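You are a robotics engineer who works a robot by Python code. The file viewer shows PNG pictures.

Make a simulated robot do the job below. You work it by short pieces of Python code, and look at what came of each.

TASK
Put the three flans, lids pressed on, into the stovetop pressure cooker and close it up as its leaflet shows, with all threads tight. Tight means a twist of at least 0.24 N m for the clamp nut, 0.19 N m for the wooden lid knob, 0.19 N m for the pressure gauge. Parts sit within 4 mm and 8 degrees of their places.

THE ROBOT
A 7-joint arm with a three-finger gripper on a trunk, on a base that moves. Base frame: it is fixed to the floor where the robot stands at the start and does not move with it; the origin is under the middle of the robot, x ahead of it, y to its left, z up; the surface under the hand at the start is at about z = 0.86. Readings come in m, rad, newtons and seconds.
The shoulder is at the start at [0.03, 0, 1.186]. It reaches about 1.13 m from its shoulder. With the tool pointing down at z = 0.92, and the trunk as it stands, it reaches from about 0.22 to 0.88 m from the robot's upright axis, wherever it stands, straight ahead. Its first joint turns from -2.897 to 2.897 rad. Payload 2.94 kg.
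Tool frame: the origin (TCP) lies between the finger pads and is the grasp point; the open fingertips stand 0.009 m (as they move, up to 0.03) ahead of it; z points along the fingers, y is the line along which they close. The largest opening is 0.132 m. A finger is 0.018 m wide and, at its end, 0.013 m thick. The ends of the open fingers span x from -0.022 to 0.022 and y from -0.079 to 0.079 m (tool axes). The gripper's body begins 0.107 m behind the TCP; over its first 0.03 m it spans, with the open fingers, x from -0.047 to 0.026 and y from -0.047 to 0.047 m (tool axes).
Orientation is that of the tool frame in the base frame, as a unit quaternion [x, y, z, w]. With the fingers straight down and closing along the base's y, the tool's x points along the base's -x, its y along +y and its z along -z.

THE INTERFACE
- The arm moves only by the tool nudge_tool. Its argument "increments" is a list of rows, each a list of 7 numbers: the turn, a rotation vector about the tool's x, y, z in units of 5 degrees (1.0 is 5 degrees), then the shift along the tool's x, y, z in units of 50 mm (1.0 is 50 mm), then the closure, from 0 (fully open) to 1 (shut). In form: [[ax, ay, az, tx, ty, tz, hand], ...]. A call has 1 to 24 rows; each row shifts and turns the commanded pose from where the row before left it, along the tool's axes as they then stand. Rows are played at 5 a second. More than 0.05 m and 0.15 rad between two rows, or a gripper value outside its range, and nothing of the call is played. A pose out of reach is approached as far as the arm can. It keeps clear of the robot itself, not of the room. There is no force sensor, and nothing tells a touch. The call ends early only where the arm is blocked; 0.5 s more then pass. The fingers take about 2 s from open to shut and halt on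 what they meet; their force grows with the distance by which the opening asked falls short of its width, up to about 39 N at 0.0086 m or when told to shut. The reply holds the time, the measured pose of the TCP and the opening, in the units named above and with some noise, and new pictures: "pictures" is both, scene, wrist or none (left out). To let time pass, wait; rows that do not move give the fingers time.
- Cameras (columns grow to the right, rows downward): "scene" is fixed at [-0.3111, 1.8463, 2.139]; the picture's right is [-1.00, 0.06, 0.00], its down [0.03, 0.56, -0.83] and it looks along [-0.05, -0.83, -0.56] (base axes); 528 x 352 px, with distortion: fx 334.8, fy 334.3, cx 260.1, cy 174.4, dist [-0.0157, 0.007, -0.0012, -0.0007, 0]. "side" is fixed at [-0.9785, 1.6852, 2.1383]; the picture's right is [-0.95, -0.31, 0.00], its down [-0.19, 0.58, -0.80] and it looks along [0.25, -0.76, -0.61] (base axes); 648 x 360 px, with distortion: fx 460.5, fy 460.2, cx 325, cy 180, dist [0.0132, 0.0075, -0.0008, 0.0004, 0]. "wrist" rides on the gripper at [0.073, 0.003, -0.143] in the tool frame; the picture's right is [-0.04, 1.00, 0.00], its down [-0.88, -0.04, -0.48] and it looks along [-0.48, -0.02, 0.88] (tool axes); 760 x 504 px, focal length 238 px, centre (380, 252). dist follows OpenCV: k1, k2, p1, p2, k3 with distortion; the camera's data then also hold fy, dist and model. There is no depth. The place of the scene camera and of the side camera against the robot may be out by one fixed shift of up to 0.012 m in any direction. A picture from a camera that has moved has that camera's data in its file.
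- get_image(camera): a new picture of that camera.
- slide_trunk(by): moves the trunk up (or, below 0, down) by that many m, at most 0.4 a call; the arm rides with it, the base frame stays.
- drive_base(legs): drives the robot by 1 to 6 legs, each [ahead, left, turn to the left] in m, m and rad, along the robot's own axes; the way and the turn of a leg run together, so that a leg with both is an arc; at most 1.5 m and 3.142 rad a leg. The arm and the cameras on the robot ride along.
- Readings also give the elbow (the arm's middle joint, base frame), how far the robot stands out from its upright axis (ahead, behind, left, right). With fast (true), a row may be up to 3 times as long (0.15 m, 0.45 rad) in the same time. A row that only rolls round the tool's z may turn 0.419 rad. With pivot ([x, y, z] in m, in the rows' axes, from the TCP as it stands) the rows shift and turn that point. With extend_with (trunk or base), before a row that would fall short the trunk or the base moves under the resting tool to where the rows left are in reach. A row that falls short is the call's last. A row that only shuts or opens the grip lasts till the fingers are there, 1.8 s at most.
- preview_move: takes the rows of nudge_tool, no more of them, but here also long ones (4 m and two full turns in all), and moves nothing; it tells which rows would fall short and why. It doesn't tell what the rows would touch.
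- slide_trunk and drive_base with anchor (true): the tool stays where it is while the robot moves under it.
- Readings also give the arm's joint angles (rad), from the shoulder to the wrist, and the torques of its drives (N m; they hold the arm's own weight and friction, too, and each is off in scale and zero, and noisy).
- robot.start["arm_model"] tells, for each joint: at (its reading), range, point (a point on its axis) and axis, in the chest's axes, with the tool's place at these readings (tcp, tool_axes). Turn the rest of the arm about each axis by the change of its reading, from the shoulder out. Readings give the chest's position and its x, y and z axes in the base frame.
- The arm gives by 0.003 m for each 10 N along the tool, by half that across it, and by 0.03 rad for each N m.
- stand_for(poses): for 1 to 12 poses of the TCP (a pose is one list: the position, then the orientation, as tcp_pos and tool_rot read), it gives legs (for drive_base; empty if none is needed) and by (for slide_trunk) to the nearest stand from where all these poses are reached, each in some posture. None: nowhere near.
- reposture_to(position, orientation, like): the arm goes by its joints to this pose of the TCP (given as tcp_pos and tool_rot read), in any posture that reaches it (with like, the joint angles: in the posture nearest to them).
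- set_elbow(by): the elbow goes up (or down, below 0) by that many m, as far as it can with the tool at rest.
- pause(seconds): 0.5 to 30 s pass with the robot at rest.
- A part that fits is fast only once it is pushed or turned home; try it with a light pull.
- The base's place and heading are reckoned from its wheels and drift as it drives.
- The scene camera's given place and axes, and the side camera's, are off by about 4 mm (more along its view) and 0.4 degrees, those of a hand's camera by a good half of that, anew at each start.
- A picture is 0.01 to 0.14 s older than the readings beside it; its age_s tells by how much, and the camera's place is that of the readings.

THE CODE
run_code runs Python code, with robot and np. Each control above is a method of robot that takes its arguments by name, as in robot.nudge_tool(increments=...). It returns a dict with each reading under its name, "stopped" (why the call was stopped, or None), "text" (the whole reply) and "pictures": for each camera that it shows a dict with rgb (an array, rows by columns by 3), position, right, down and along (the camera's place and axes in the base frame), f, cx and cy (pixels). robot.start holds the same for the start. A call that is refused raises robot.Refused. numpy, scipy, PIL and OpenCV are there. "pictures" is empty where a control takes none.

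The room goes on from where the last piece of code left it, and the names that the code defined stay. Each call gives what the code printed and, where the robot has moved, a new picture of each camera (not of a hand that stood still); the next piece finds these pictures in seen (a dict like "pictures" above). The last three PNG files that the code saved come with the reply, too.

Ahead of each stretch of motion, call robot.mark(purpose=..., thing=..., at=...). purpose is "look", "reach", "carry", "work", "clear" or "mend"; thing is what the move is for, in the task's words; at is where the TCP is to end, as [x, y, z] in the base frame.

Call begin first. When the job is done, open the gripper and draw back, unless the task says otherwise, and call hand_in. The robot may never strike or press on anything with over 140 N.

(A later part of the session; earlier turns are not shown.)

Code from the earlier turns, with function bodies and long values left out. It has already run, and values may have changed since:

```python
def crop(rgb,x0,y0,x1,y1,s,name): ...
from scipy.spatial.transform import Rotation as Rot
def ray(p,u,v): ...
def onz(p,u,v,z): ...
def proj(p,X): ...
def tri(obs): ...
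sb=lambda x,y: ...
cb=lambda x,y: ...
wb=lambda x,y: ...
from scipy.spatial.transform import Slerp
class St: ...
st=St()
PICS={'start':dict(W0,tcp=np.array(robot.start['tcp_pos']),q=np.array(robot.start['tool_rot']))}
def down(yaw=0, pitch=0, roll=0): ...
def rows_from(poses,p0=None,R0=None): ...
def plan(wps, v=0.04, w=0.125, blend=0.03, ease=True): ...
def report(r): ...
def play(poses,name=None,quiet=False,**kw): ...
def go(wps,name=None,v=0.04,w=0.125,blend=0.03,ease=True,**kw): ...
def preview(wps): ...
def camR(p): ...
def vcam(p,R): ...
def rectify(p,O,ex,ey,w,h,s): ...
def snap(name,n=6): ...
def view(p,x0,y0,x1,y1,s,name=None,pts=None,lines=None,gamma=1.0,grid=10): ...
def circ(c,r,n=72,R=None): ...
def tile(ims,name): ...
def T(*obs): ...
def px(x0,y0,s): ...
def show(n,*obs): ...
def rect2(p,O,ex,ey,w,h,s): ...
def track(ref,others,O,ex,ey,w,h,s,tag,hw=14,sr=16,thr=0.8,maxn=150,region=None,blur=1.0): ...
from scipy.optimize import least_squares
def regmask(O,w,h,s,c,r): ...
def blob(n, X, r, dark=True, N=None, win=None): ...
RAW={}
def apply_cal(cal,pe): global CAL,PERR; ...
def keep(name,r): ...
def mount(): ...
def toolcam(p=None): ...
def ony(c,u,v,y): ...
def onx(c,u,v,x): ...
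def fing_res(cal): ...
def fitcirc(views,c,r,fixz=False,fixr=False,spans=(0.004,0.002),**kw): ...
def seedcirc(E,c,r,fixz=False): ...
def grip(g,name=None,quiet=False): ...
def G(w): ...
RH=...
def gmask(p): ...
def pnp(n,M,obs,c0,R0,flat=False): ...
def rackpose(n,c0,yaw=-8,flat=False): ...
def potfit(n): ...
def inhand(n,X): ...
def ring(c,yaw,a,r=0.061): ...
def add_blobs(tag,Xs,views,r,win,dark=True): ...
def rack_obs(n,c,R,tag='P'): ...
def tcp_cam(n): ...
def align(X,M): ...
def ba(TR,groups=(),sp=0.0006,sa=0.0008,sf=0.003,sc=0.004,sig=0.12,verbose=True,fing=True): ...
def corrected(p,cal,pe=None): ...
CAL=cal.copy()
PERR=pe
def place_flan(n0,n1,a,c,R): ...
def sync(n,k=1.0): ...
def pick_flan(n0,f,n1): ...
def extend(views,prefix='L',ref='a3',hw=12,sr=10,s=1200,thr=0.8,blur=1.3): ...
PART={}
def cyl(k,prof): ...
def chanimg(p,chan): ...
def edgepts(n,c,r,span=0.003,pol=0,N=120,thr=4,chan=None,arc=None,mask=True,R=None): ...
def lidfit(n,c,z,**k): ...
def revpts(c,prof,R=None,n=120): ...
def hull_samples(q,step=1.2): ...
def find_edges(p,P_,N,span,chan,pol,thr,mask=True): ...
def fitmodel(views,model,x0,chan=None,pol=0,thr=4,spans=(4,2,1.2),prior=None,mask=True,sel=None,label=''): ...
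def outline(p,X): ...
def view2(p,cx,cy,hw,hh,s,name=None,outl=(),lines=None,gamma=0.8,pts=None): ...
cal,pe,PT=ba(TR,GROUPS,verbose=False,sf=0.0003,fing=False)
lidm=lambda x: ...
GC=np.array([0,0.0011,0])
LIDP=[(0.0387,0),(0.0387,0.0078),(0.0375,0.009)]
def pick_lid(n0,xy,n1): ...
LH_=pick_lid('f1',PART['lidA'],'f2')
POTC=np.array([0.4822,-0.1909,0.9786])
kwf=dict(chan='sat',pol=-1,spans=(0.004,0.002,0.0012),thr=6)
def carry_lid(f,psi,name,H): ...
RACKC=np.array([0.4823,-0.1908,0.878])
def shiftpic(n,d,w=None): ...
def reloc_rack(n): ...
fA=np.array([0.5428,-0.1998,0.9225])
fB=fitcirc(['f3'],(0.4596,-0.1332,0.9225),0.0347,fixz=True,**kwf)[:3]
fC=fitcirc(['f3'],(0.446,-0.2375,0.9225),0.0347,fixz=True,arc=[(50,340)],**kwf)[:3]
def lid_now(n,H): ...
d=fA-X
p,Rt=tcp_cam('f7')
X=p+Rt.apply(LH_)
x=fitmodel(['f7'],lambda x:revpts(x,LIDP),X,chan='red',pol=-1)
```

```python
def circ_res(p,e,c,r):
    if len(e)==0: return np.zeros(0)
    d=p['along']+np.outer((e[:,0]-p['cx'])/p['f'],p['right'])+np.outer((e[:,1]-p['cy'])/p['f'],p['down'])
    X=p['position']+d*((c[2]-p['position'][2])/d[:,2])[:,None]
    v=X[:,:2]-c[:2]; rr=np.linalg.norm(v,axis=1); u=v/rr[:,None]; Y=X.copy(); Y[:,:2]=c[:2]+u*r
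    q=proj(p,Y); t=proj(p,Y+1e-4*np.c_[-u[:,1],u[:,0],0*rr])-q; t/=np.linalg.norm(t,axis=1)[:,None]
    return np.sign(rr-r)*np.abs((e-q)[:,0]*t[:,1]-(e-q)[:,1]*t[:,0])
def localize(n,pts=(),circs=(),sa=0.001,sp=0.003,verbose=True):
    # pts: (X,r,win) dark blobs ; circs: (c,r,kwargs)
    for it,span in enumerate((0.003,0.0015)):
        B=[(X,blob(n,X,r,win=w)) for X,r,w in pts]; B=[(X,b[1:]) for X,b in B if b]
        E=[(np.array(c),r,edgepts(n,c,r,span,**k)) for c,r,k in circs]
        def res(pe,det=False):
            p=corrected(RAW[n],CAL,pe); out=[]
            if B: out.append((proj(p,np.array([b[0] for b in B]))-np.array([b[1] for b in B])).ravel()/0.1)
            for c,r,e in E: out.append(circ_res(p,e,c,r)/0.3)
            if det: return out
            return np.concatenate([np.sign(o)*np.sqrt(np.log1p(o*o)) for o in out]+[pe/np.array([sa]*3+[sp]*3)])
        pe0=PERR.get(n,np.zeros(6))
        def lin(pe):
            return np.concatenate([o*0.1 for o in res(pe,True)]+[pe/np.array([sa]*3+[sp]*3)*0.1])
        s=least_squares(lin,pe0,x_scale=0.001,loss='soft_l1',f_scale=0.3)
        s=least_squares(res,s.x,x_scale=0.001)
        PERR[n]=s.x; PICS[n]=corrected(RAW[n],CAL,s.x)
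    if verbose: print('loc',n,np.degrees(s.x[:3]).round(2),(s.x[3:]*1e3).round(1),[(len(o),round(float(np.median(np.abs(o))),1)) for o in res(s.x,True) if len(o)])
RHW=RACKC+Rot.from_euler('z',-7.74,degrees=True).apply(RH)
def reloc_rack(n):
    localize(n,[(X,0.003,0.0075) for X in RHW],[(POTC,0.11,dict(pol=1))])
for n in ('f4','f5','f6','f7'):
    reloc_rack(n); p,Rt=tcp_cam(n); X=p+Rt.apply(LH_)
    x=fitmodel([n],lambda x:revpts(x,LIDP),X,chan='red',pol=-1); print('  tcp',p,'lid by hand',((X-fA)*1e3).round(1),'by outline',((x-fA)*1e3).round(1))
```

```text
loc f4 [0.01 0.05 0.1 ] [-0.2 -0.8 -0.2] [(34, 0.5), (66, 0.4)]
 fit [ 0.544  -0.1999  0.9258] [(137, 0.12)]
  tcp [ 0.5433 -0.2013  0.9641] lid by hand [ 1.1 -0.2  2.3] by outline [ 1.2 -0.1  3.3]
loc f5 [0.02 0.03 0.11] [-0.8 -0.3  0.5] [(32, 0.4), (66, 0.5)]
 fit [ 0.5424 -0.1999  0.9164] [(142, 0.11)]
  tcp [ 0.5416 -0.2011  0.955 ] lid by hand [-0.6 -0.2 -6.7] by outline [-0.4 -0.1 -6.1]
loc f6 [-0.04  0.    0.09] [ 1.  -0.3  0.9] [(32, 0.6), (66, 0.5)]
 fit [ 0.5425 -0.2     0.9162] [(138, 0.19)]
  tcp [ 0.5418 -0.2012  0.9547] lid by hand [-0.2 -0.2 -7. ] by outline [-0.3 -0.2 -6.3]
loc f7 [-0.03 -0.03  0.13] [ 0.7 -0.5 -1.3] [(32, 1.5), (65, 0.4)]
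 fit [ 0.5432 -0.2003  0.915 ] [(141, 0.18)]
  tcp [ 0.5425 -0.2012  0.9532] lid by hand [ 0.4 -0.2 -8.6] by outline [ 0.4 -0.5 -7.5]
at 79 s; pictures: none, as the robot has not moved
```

```python
robot.mark(purpose='clear',thing='flan lid',at=[0.542,-0.201,1.07])
p=st.p.copy()
play([(p+[0,0,0.007],st.R,1.0),(p+[0,0,0.0135],st.R,1.0)],quiet=True)
grip(G(0.034),'f8')
reloc_rack('f8'); p,Rt=tcp_cam('f8'); X=p+Rt.apply(LH_)
x=fitmodel(['f8'],lambda x:revpts(x,LIDP),fA-[0,0,0.007],chan='red',pol=-1); print('  tcp',p,'by outline',((x-fA)*1e3).round(1))
x=fitmodel(['f8'],lambda x:revpts(x,LIDP),fA-[0,0,0.005],chan='red',pol=-1); print('  tcp',p,'by outline',((x-fA)*1e3).round(1))
c,R=rackpose('f8',RACKC)
for n in ('f4','f5','f6','f7'): rackpose(n,RACKC)
```

```text
t 80.7 tcp [0.5408, -0.2023, 0.9549] err mm [ 2.  -2.5  1.6] ang [ 0.06 -0.15 -0.03] open 0.0336 stop None
   q [0.38, 0.269, 0.572, 1.627, 0.007, 0.667, 0.401] tau [-1.23, -19.09, -22.66, -12.5, 0.22, -0.25, -0.13]
loc f8 [0.03 0.04 0.11] [-0.2  0.2  0. ] [(30, 0.4), (64, 0.4)]
 fit [ 0.5421 -0.2005  0.916 ] [(135, 0.18)]
  tcp [ 0.5409 -0.2019  0.9544] by outline [-0.7 -0.7 -6.5]
 fit [ 0.5421 -0.2005  0.9159] [(135, 0.19)]
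  tcp [ 0.5409 -0.2019  0.9544] by outline [-0.7 -0.7 -6.6]
f8 pnp 15 [ 0.4823 -0.1908  0.8779] [-0.03 -0.09 -7.75] res 0.07
f8 pnp 15 [ 0.4823 -0.1908  0.8779] [-0.03 -0.08 -7.75] res 0.08
f4 pnp 17 [ 0.4823 -0.1908  0.8779] [-0.01 -0.07 -7.74] res 0.42
f4 pnp 17 [ 0.4823 -0.1908  0.8779] [-0.01 -0.07 -7.75] res 0.43
f5 pnp 16 [ 0.4823 -0.1908  0.8779] [ 0.01 -0.08 -7.75] res 0.11
f5 pnp 16 [ 0.4823 -0.1908  0.8779] [ 0.01 -0.08 -7.75] res 0.1
f6 pnp 16 [ 0.4823 -0.1908  0.8779] [ 0.05  0.01 -7.75] res 0.09
f6 pnp 16 [ 0.4823 -0.1908  0.8779] [ 0.05  0.02 -7.75] res 0.09
f7 pnp 16 [ 0.4824 -0.1908  0.8784] [ 0.03  0.51 -7.78] res 0.1
f7 pnp 16 [ 0.4824 -0.1908  0.8784] [ 0.03  0.51 -7.78] res 0.1
at 81 s; pictures: scene, wrist, side
```

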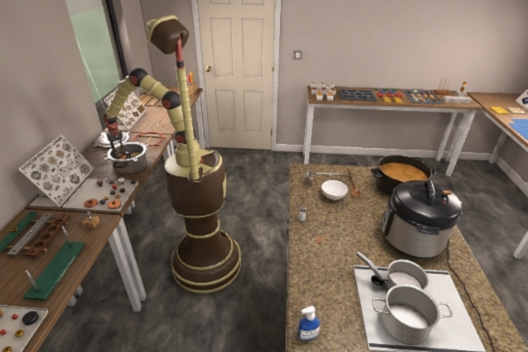

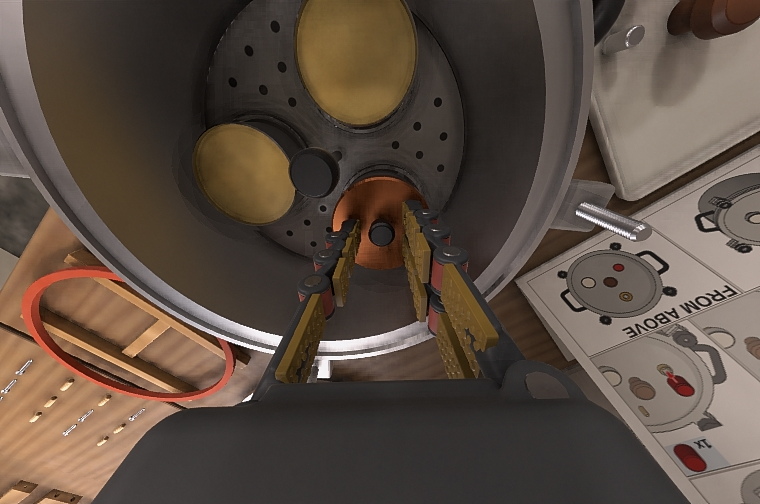

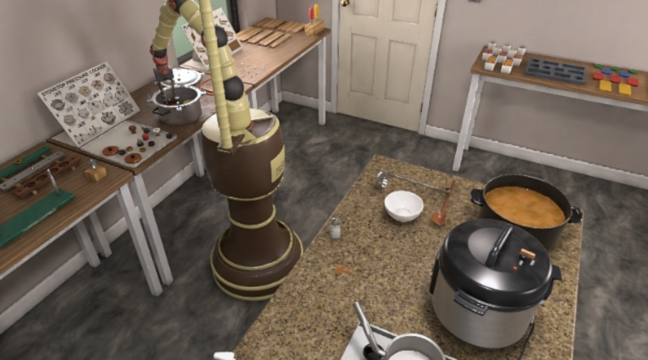

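```python
reloc_rack('f3')
fB=fitcirc(['f3','f4','f5','f8'],fB,0.0347,fixz=True,**kwf)[:3]; fC=fitcirc(['f3','f4','f5','f8'],fC,0.0347,fixz=True,arc=[(50,340)],**kwf)[:3]
def to_part(t,psi,z,w,name,thing,zt,zup=1.065):
    robot.mark(purpose='reach',thing=thing,at=[float(t[0]),float(t[1]),zt])
    p=st.p.copy(); R1=down(psi); tt=np.array([t[0],t[1],z])-R1.apply(GC); dv=(tt-p)*[1,1,0]; dv/=np.linalg.norm(dv)
    mid=Slerp([0,1],Rot.concatenate([st.R,R1]))
    go([(np.r_[p[:2],p[2]+0.03],),(np.r_[p[:2]+0.004*dv[:2],max(zup,p[2]+0.045)],mid(0.08),None),(np.r_[tt[:2]-0.02*dv[:2],zup-0.015],mid(0.92),G(w)),(tt+[0,0,0.02],R1),(tt,)],name,blend=0.04)
st.p=st.p+0.5*np.array([0.002,-0.002,0.001])
to_part(PART['lidB'],-70,0.935,0.034,'g1','flan lid',0.904)
x=fitmodel(['g1'],lambda x:revpts((*x,0.864),LIDP),PART['lidB'][:2],chan='red',pol=-1); print(tcp_cam('g1')[0])
LH_=pick_lid('g1',x,'g2')
```

```text
loc f3 [0.01 0.05 0.09] [-1.1 -1.6  0.5] [(34, 0.5), (66, 0.4)]
circle [ 0.4596 -0.1333  0.9225  0.0346] {'f3': (92, 0.13), 'f4': (90, 0.18), 'f5': (87, 0.15), 'f8': (87, 0.14)}
circle [ 0.4458 -0.2384  0.9225  0.0349] {'f3': (97, 0.28), 'f4': (96, 0.31), 'f5': (95, 0.28), 'f8': (96, 0.28)}
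t 85.5 tcp [0.6046, 0.2348, 0.9332] err mm [-0.3  0.1 -1.8] ang [-0.12  0.23 -0.05] open 0.0336 stop None
   q [-0.386, 0.452, 0.522, 1.426, -0.002, 0.742, 1.613] tau [-0.47, -24.53, -25.98, -13.96, 0.29, -0.39, -0.18]
 fit [0.6067 0.2353] [(139, 0.24)]
[0.6065 0.2357 0.9338]
t 86.8 tcp [0.6053, 0.2338, 0.9038] err mm [-0.3 -1.2 -0.2] ang [ 0.    0.   -0.21] open 0.0293 stop None
   q [-0.384, 0.485, 0.543, 1.417, 0.003, 0.689, 1.607] tau [-1.02, -23.85, -25.63, -13.5, 0.21, -0.25, -0.12]
t 88.0 tcp [0.6053, 0.2339, 0.9039] err mm [-0.3 -1.1 -0.1] ang [-0.09  0.07 -0.21] open 0.0182 stop None
   q [-0.384, 0.487, 0.541, 1.417, 0.002, 0.693, 1.607] tau [-1.03, -24.28, -25.78, -13.36, 0.23, -0.3, -0.11]
 fit [0.6052 0.234 ] [(119, 0.22)]
in hand [0.     0.0008 0.042 ]
at 88 s; pictures: scene, wrist, side
```

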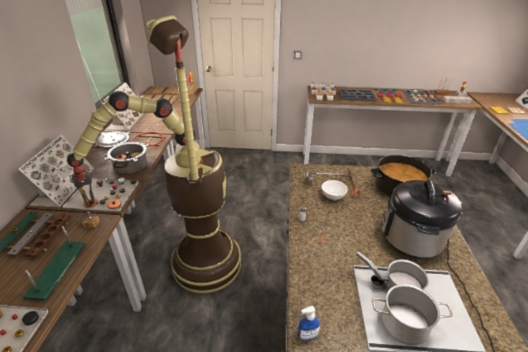

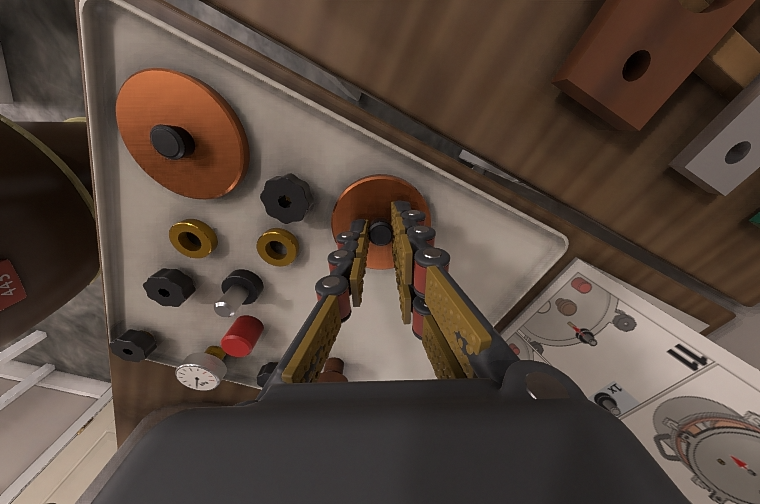

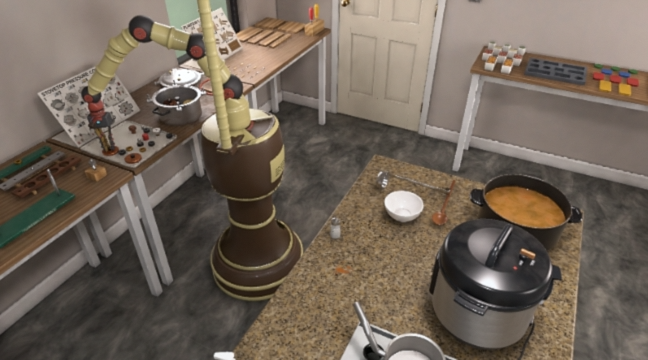

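```python
NUTS={k_:PT['N'+k_+'0'].copy() for k_ in ('nut1','nut2','nut3','nut4')}
def reloc_tray(n): localize(n,[(X,0.004,0.008) for X in NUTS.values()])
reloc_tray('g2'); reloc_tray('f2')
def lid_inhand(n):
    p,Rt=tcp_cam(n); X=p+Rt.apply([0.0004,0.0012,0.04])
    x=fitmodel([n],lambda x:revpts(x,LIDP),X,chan='red',pol=-1); return inhand(n,x)
for n in ('f2','g2'):
    x=fitmodel([n],lambda x:revpts((*x,0.864),LIDP),tcp_cam(n)[0][:2],chan='red',pol=-1); print(inhand(n,(*x,0.864)),lid_inhand(n))
LH_=inhand('g2',(*x,0.864))
def carry_lid(f,psi,name,H,gap=0.005):
    Rp=down(psi); tgt=np.array([f[0],f[1],0.9225+gap])-Rp.apply(H)
    robot.mark(purpose='carry',thing='flan lid',at=(tgt-[0,0,gap+0.007]).tolist())
    p=st.p.copy()
    go([((p[0],p[1]-0.002,0.96),),((p[0]+(tgt[0]-p[0])*0.15,p[1]+(tgt[1]-p[1])*0.15,1.085),),((tgt[0]+0.001,tgt[1]+0.004,1.085),Rp),(tgt+[0,0,0.03],),(tgt,)],name,v=0.038,blend=0.045)
carry_lid(fC,-88,'g3',LH_,0.006)
reloc_rack('g3'); X=lid_now('g3',LH_); d=fC-X; print('need',d*1e3,lid_inhand('g3'))
```

```text
loc g2 [ 0.03 -0.01  0.02] [ 1.6  0.8 -1.6] [(6, 0.4)]
loc f2 [-0.    0.05  0.02] [-0.2 -0.5  0.8] [(6, 0.3)]
 fit [0.5933 0.1381] [(144, 0.1)]
 fit [0.5932 0.1381 0.8644] [(144, 0.1)]
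[0.0003 0.0013 0.04  ] [0.0004 0.0013 0.0396]
 fit [0.607  0.2353] [(140, 0.22)]
 fit [0.6071 0.2356 0.8654] [(143, 0.19)]
[0.0003 0.0011 0.0404] [0.0006 0.0013 0.0389]
t 93.5 tcp [0.4438, -0.2406, 0.9679] err mm [-0.9 -1.8 -1. ] ang [ 0.    0.   -0.06] open 0.0182 stop None
   q [0.529, 0.108, 0.627, 1.798, 0.0, 0.607, 1.011] tau [-0.99, -17.44, -23.26, -12.8, 0.28, -0.11, -0.06]
loc g3 [0.   0.08 0.13] [-0.4 -0.  -0.1] [(30, 2.4), (64, 0.3)]
 fit [ 0.4456 -0.2397] [(135, 0.21)]
 fit [ 0.4458 -0.2395  0.9291] [(142, 0.21)]
need [ 0.2016  1.333  -5.0658] [0.0004 0.0014 0.0389]
at 94 s; pictures: scene, wrist, side
```

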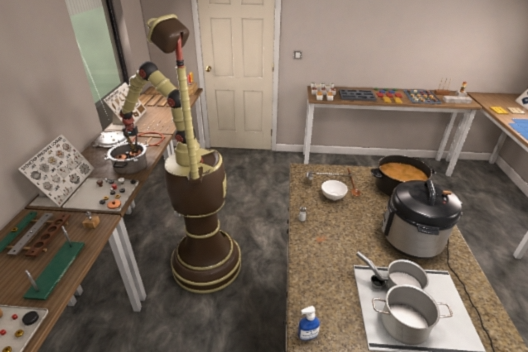

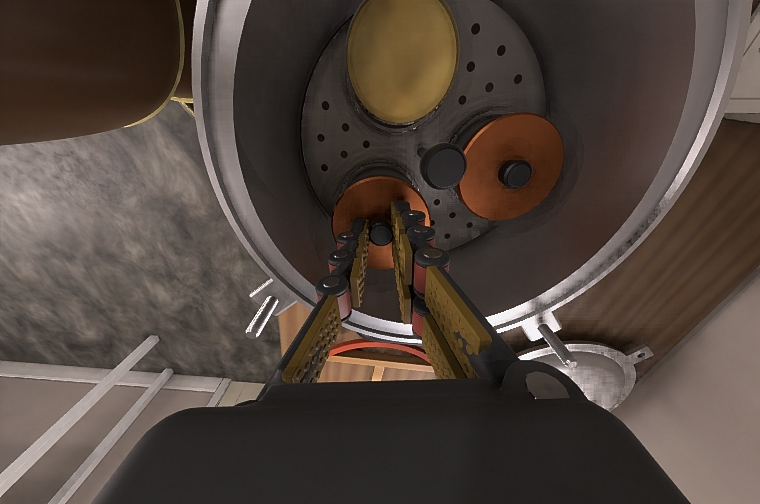

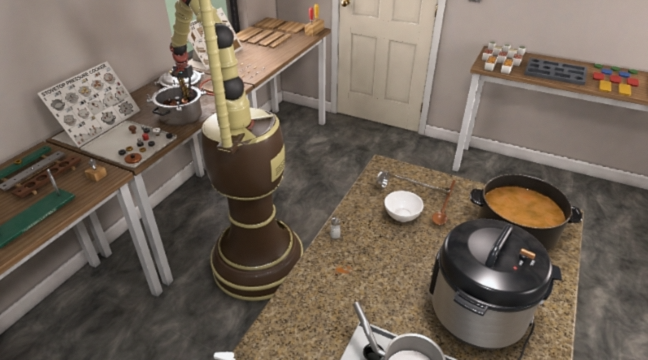

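```python
c,R=rackpose('g3',RACKC)
x=fitmodel(['g3','f8'],lambda x:revpts(x[:3],LIDP,Rot.from_rotvec([x[3],x[4],0])),[*(fA-[0,0,0.007]),0,0],chan='red',pol=-1); print('lid A',(x[:3]-fA)*1e3,np.degrees(x[3:]))
def press_lid(d,f,name):
    robot.mark(purpose='work',thing='flan lid',at=[float(f[0]),float(f[1]),0.955])
    p=st.p+[d[0],d[1],0]; h=d[2]
    zs=[h*0.3,h+0.001,h-0.002,h-0.006,h-0.010,h-0.014,h-0.017]
    play([(p+[0,0,z],st.R,1.0) for z in zs],name)
    reloc_rack(name); p,Rt=tcp_cam(name); X=p+Rt.apply(LH_)
    x=fitmodel([name],lambda x:revpts(x,LIDP),X,chan='red',pol=-1); print('  tcp',p,'lid by hand',((X-f)*1e3).round(1),'by outline',((x-f)*1e3).round(1))
press_lid(d*[1,1.1,1],fC,'g4')
```

```text
g3 pnp 15 [ 0.4827 -0.1908  0.8778] [-0.13 -0.09 -7.74] res 0.1
g3 pnp 15 [ 0.4827 -0.1908  0.8778] [-0.13 -0.09 -7.74] res 0.1
 fit [ 0.5422 -0.2005  0.9162 -0.0025 -0.0024] [(232, 0.2), (135, 0.23)]
lid A [-0.5664 -0.7244 -6.3078] [-0.1456 -0.1367]
t 95.1 tcp [0.4448, -0.2389, 0.9532] err mm [-0.1 -1.6  6.4] ang [-0.16  0.16 -0.22] open 0.0182 stop None
   q [0.522, 0.133, 0.642, 1.787, -0.005, 0.578, 1.021] tau [-2.87, -11.06, -14.77, -8.32, 0.69, -1.02, -0.07]
loc g4 [0.   0.03 0.15] [-0. -1. -0.] [(30, 2.3), (63, 0.5)]
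 fit [ 0.4461 -0.2388  0.9155] [(138, 0.2)]
  tcp [ 0.4449 -0.2386  0.9535] lid by hand [ 0.2  0.  -9.4] by outline [ 0.3 -0.4 -7. ]
at 95 s; pictures: scene, wrist, side
```

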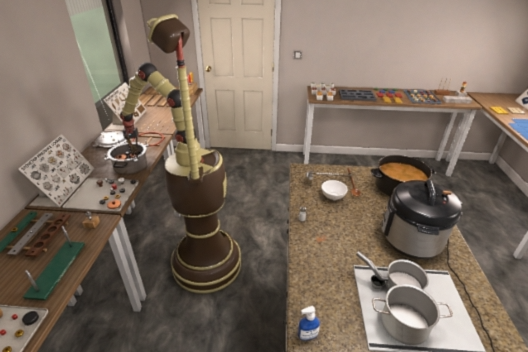

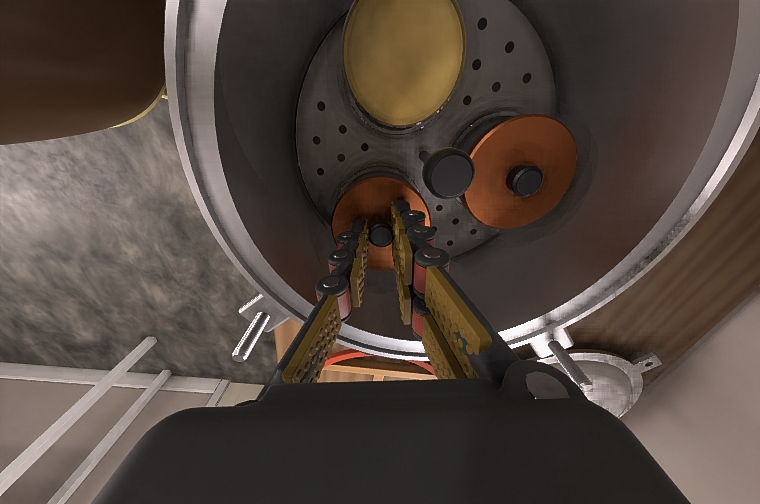

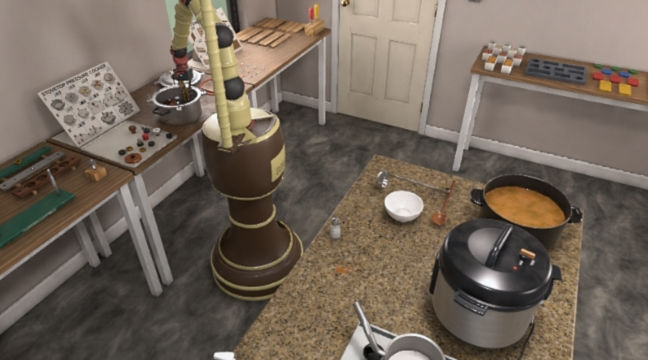

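```python
def release_lid(f):
    robot.mark(purpose='clear',thing='flan lid',at=[float(f[0]),float(f[1]),1.07])
    p=st.p.copy(); dz=st.last['tcp_pos'][2]-p[2]
    play([(p+[0,0,dz*0.6],st.R,1.0),(p+[0,0,dz],st.R,1.0)],quiet=True)
    grip(G(0.034),quiet=True)
release_lid(fC)
to_part(PART['lidC'],-100,0.935,0.034,'h1','flan lid',0.904)
reloc_tray('h1')
x=fitmodel(['h1'],lambda x:revpts((*x,0.864),LIDP),PART['lidC'][:2],chan='red',pol=-1); print(tcp_cam('h1')[0])
LH_=pick_lid('h1',x,'h2')
reloc_tray('h2')
x=fitmodel(['h2'],lambda x:revpts((*x,0.864),LIDP),tcp_cam('h2')[0][:2],chan='red',pol=-1); print(inhand('h2',(*x,0.864)),lid_inhand('h2'))
```

```text
t 105.8 tcp [0.4622, 0.2543, 0.9356] err mm [0.2 0.3 0.6] ang [-0.09 -0.07  0.02] open 0.0335 stop None
   q [-0.531, 0.18, 0.646, 1.731, -0.002, 0.579, 2.278] tau [-0.26, -19.22, -22.79, -11.91, 0.28, -0.4, -0.22]
loc h1 [ 0. -0.  0.] [ 0.5  0.3 -0.4] [(2, 0.0)]
 fit [0.463 0.254] [(124, 0.24)]
[0.4625 0.2557 0.9355]
t 106.9 tcp [0.4625, 0.2518, 0.9053] err mm [ 0.6 -2.4  1.3] ang [-0.16  0.01 -0.07] open 0.0295 stop None
   q [-0.529, 0.227, 0.674, 1.712, -0.003, 0.525, 2.276] tau [-0.45, -18.76, -23.02, -11.97, 0.22, -0.27, -0.11]
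t 108.1 tcp [0.4621, 0.2527, 0.9033] err mm [ 0.2 -1.5 -0.7] ang [-0.24  0.1  -0.07] open 0.0183 stop None
   q [-0.529, 0.229, 0.674, 1.71, -0.003, 0.525, 2.278] tau [-0.71, -19.89, -22.69, -10.94, 0.33, -0.34, -0.19]
 fit [0.4636 0.2544] [(125, 0.19)]
in hand [0.0007 0.0012 0.0384]
loc h2 [-0.  0.  0.] [ 0.1 -0.4  0.5] [(4, 0.0)]
 fit [0.4636 0.2539] [(123, 0.16)]
 fit [0.4637 0.254  0.8645] [(125, 0.16)]
[0.0006 0.0011 0.0389] [0.0007 0.0012 0.0384]
at 108 s; pictures: scene, wrist, side
```

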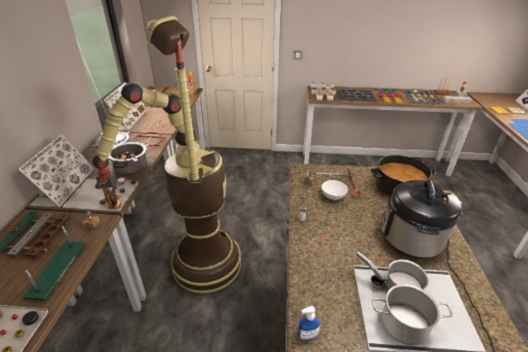

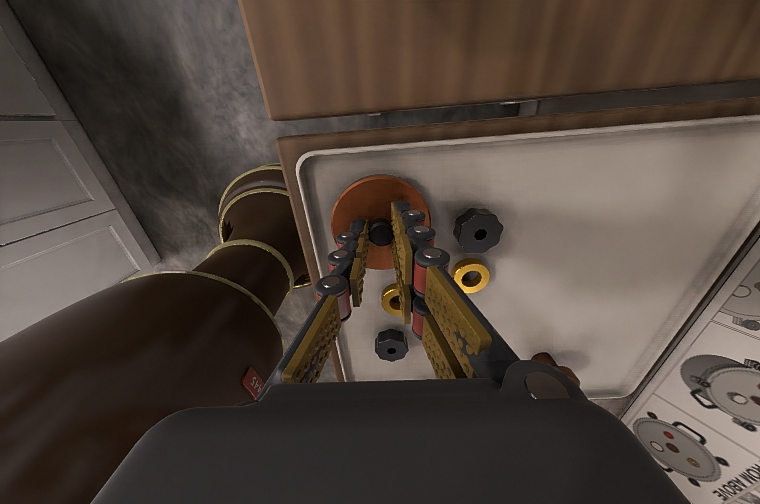

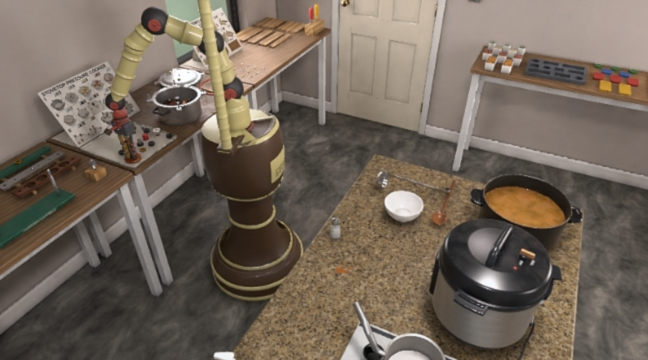

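```python
LH_=np.array([0.0006,0.0012,0.039])
reloc_rack('g4')
fB=fitcirc(['g3','g4','f8'],fB,0.0347,fixz=True,**kwf)[:3]
carry_lid(fB,-125,'h3',LH_,0.006)
reloc_rack('h3'); X=lid_now('h3',LH_); d=fB-X; print('need',d*1e3,lid_inhand('h3'))
```

```text
loc g4 [0.   0.02 0.15] [-0. -1. -0.] [(30, 2.3), (63, 0.5)]
circle [ 0.4593 -0.1334  0.9225  0.0347] {'g3': (91, 0.19), 'g4': (87, 0.15), 'f8': (85, 0.35)}
t 112.2 tcp [0.4597, -0.1334, 0.9675] err mm [ 1.7 -0.2  0. ] ang [0.1  0.05 0.18] open 0.0183 stop None
   q [0.305, 0.031, 0.653, 1.864, 0.002, 0.588, 1.873] tau [-0.95, -15.6, -22.52, -12.66, 0.29, -0.29, -0.21]
loc h3 [0.07 0.02 0.14] [ 0.2 -1.7 -1.2] [(16, 4.5), (76, 0.3)]
 fit [ 0.4607 -0.1344] [(133, 0.2)]
 fit [ 0.4611 -0.1342  0.9306] [(146, 0.19)]
need [-1.4283  1.0063 -5.8427] [0.0007 0.0015 0.0367]
at 112 s; pictures: scene, wrist, side
```

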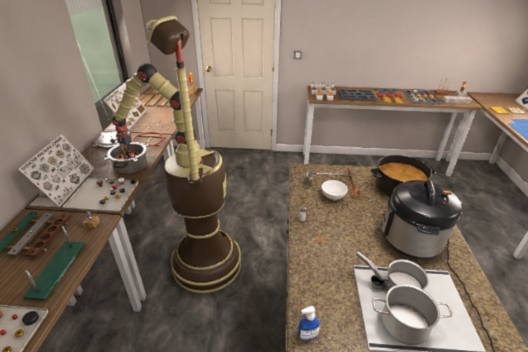

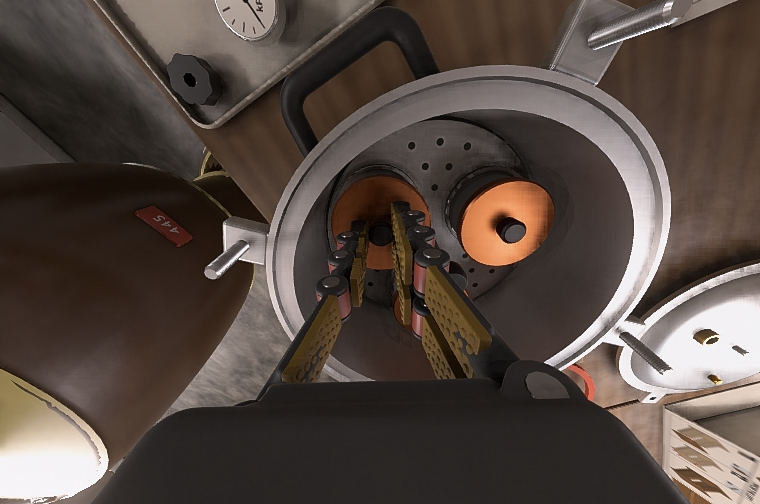

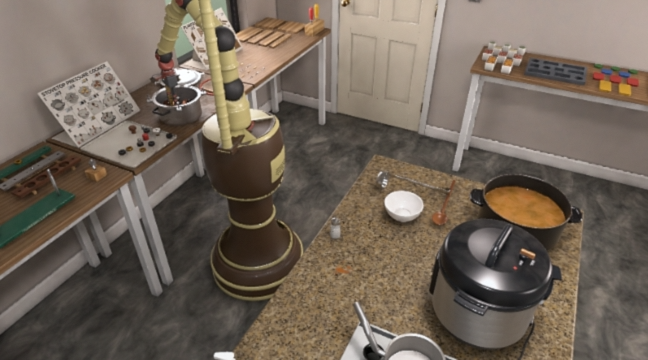

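```python
c,R=rackpose('h3',RACKC)
press_lid(d*[1.2,1.1,1],fB,'h4')
view2('h4',430,220,150,120,5,'a.png')
```

```text
h3 pnp 8 [ 0.4819 -0.191   0.8792] [ 0.1   0.86 -7.92] res 7.74
h3 pnp 8 [ 0.4819 -0.191   0.8792] [ 0.09  0.87 -7.92] res 8.4
t 113.8 tcp [0.4575, -0.1332, 0.953] err mm [ 1.2 -1.1  8.3] ang [-0.1  -0.31  0.03] open 0.0183 stop None
   q [0.307, 0.052, 0.67, 1.859, 0.003, 0.555, 1.873] tau [-1.19, -9.34, -12.65, -7.52, 0.12, -1.25, -0.14]
loc h4 [0.05 0.06 0.09] [-1.1 -0.2  0.5] [(18, 5.5), (73, 0.4)]
 fit [ 0.4585 -0.1337  0.9173] [(146, 0.2)]
  tcp [ 0.4571 -0.1332  0.9537] lid by hand [-0.9 -0.1 -7.8] by outline [-0.8 -0.3 -5.2]
at 114 s; pictures: scene, wrist, side, a.png
```

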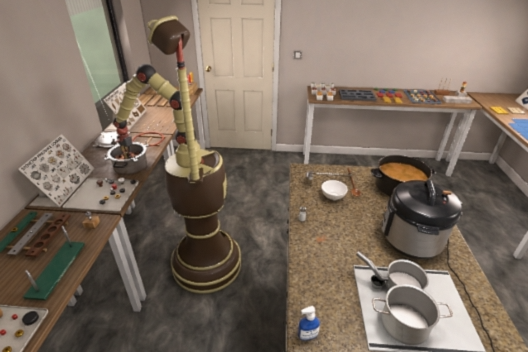

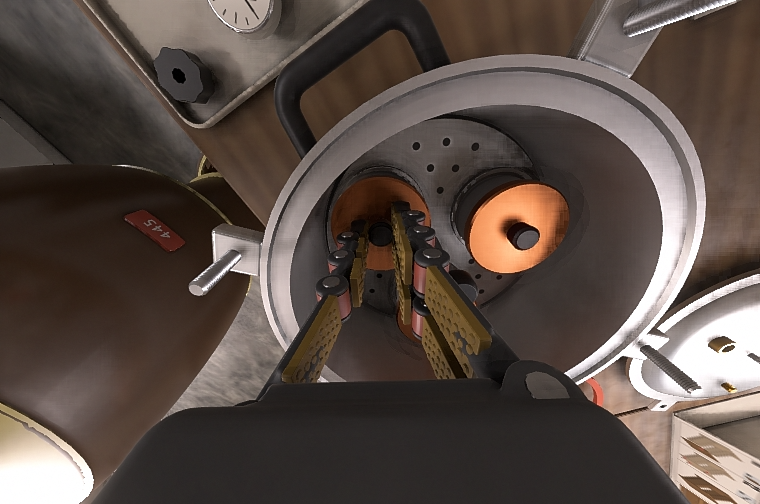

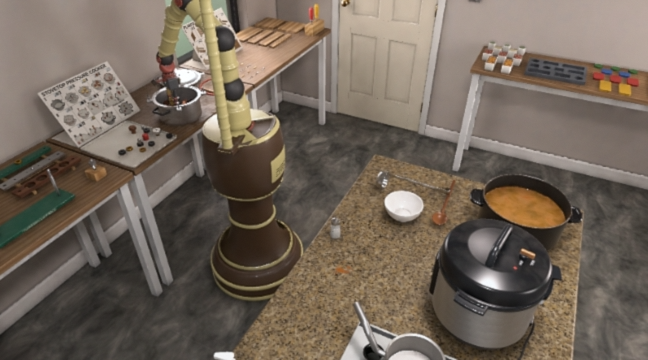

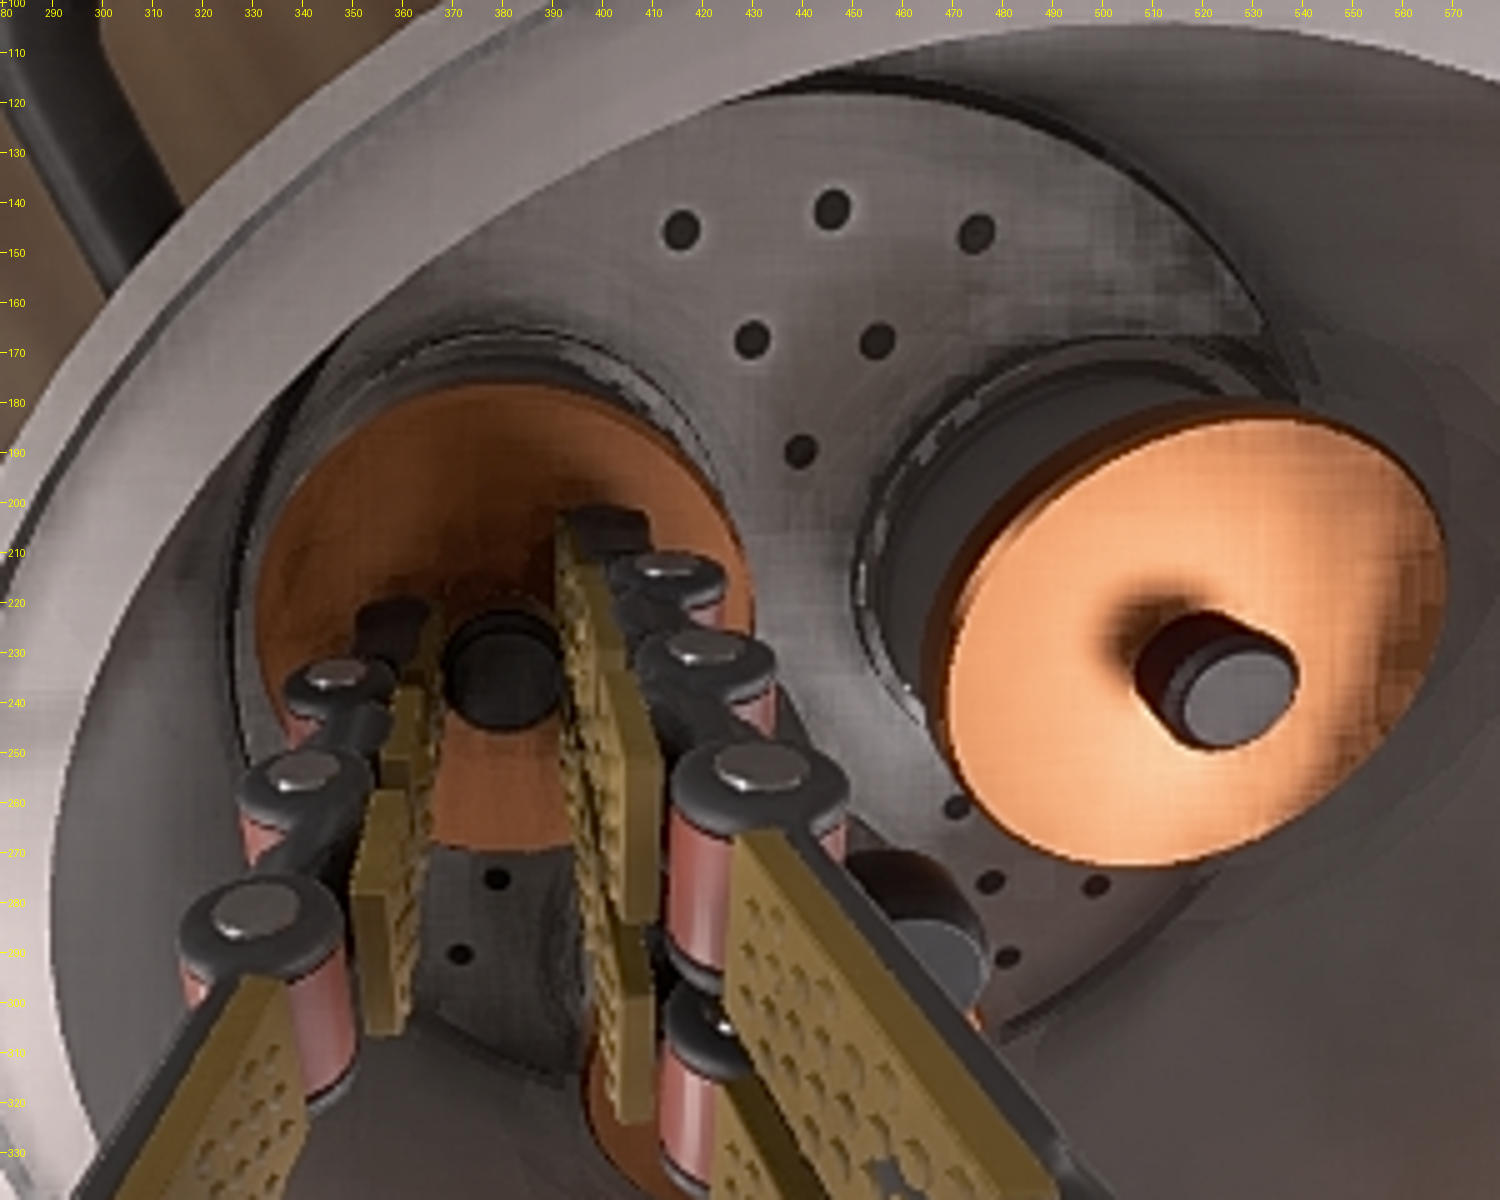

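```python
gm=lambda x:revpts(x[:3],[(x[3],0),(x[3],x[4])],n=240)
print(onz(PICS['b2'],52,138,0.885),onz(PICS['b2'],229,208,0.885),onz(PICS['b2'],100,97,0.885),onz(PICS['b2'],185,256,0.885))
x=seedcirc({'b2':[(52,138),(229,208),(100,97),(185,256)],'f3':[(41,293),(100,256),(240,352),(180,391)],'start':[(243,175),(358,190),(296,124),(310,240)]},(0.42,-0.55,0.885),0.12)
GK=fitmodel(['b2','f3','f8','start','a1','b3','c3'],gm,[x[0],x[1],x[2]-0.003,x[3],0.006],chan='red',pol=-1,spans=(5,2,1.2))
gi=fitcirc(['b2','f3','f8','start','a1'],GK[:3]+[0,0,GK[4]],GK[3]-0.009,chan='red',pol=1,spans=(0.004,0.002))
L=[circ(GK[:3],GK[3],n=200),circ(GK[:3]+[0,0,GK[4]],GK[3],n=200),circ(GK[:3]+[0,0,GK[4]],gi[3],n=200),circ(GK[:3],gi[3],n=200)]
view('b3',0,70,190,320,6,'a.png',lines=L)
view('f8',10,240,260,410,6,'b.png',lines=L)
view('e4',500,60,760,380,5,'c.png',lines=[circ(POTC,0.11,n=300),circ(POTC,0.1225,n=300),circ(POTC+[0,0,0.003],0.1225,n=300),circ(POTC+[0,0,0.003],0.127,n=300)])
```

```text
[ 0.3477 -0.6296  0.885 ] [ 0.4851 -0.4357  0.885 ] [ 0.3171 -0.5291  0.885 ] [ 0.553  -0.5539  0.885 ]
seed [ 0.4357 -0.5517  0.8806  0.1219] 0.0045
 fit [ 0.4339 -0.5516  0.8747  0.1207  0.0069] [(408, 0.29), (290, 0.43), (220, 0.44), (251, 0.41), (201, 0.2), (320, 0.15), (209, 0.2)]
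circle [ 0.4337 -0.551   0.8815  0.1091] {'b2': (118, 0.31), 'f3': (108, 0.35), 'f8': (79, 0.32), 'start': (119, 0.13), 'a1': (49, 0.45)}
at 114 s; pictures: a.png, b.png, c.png
```

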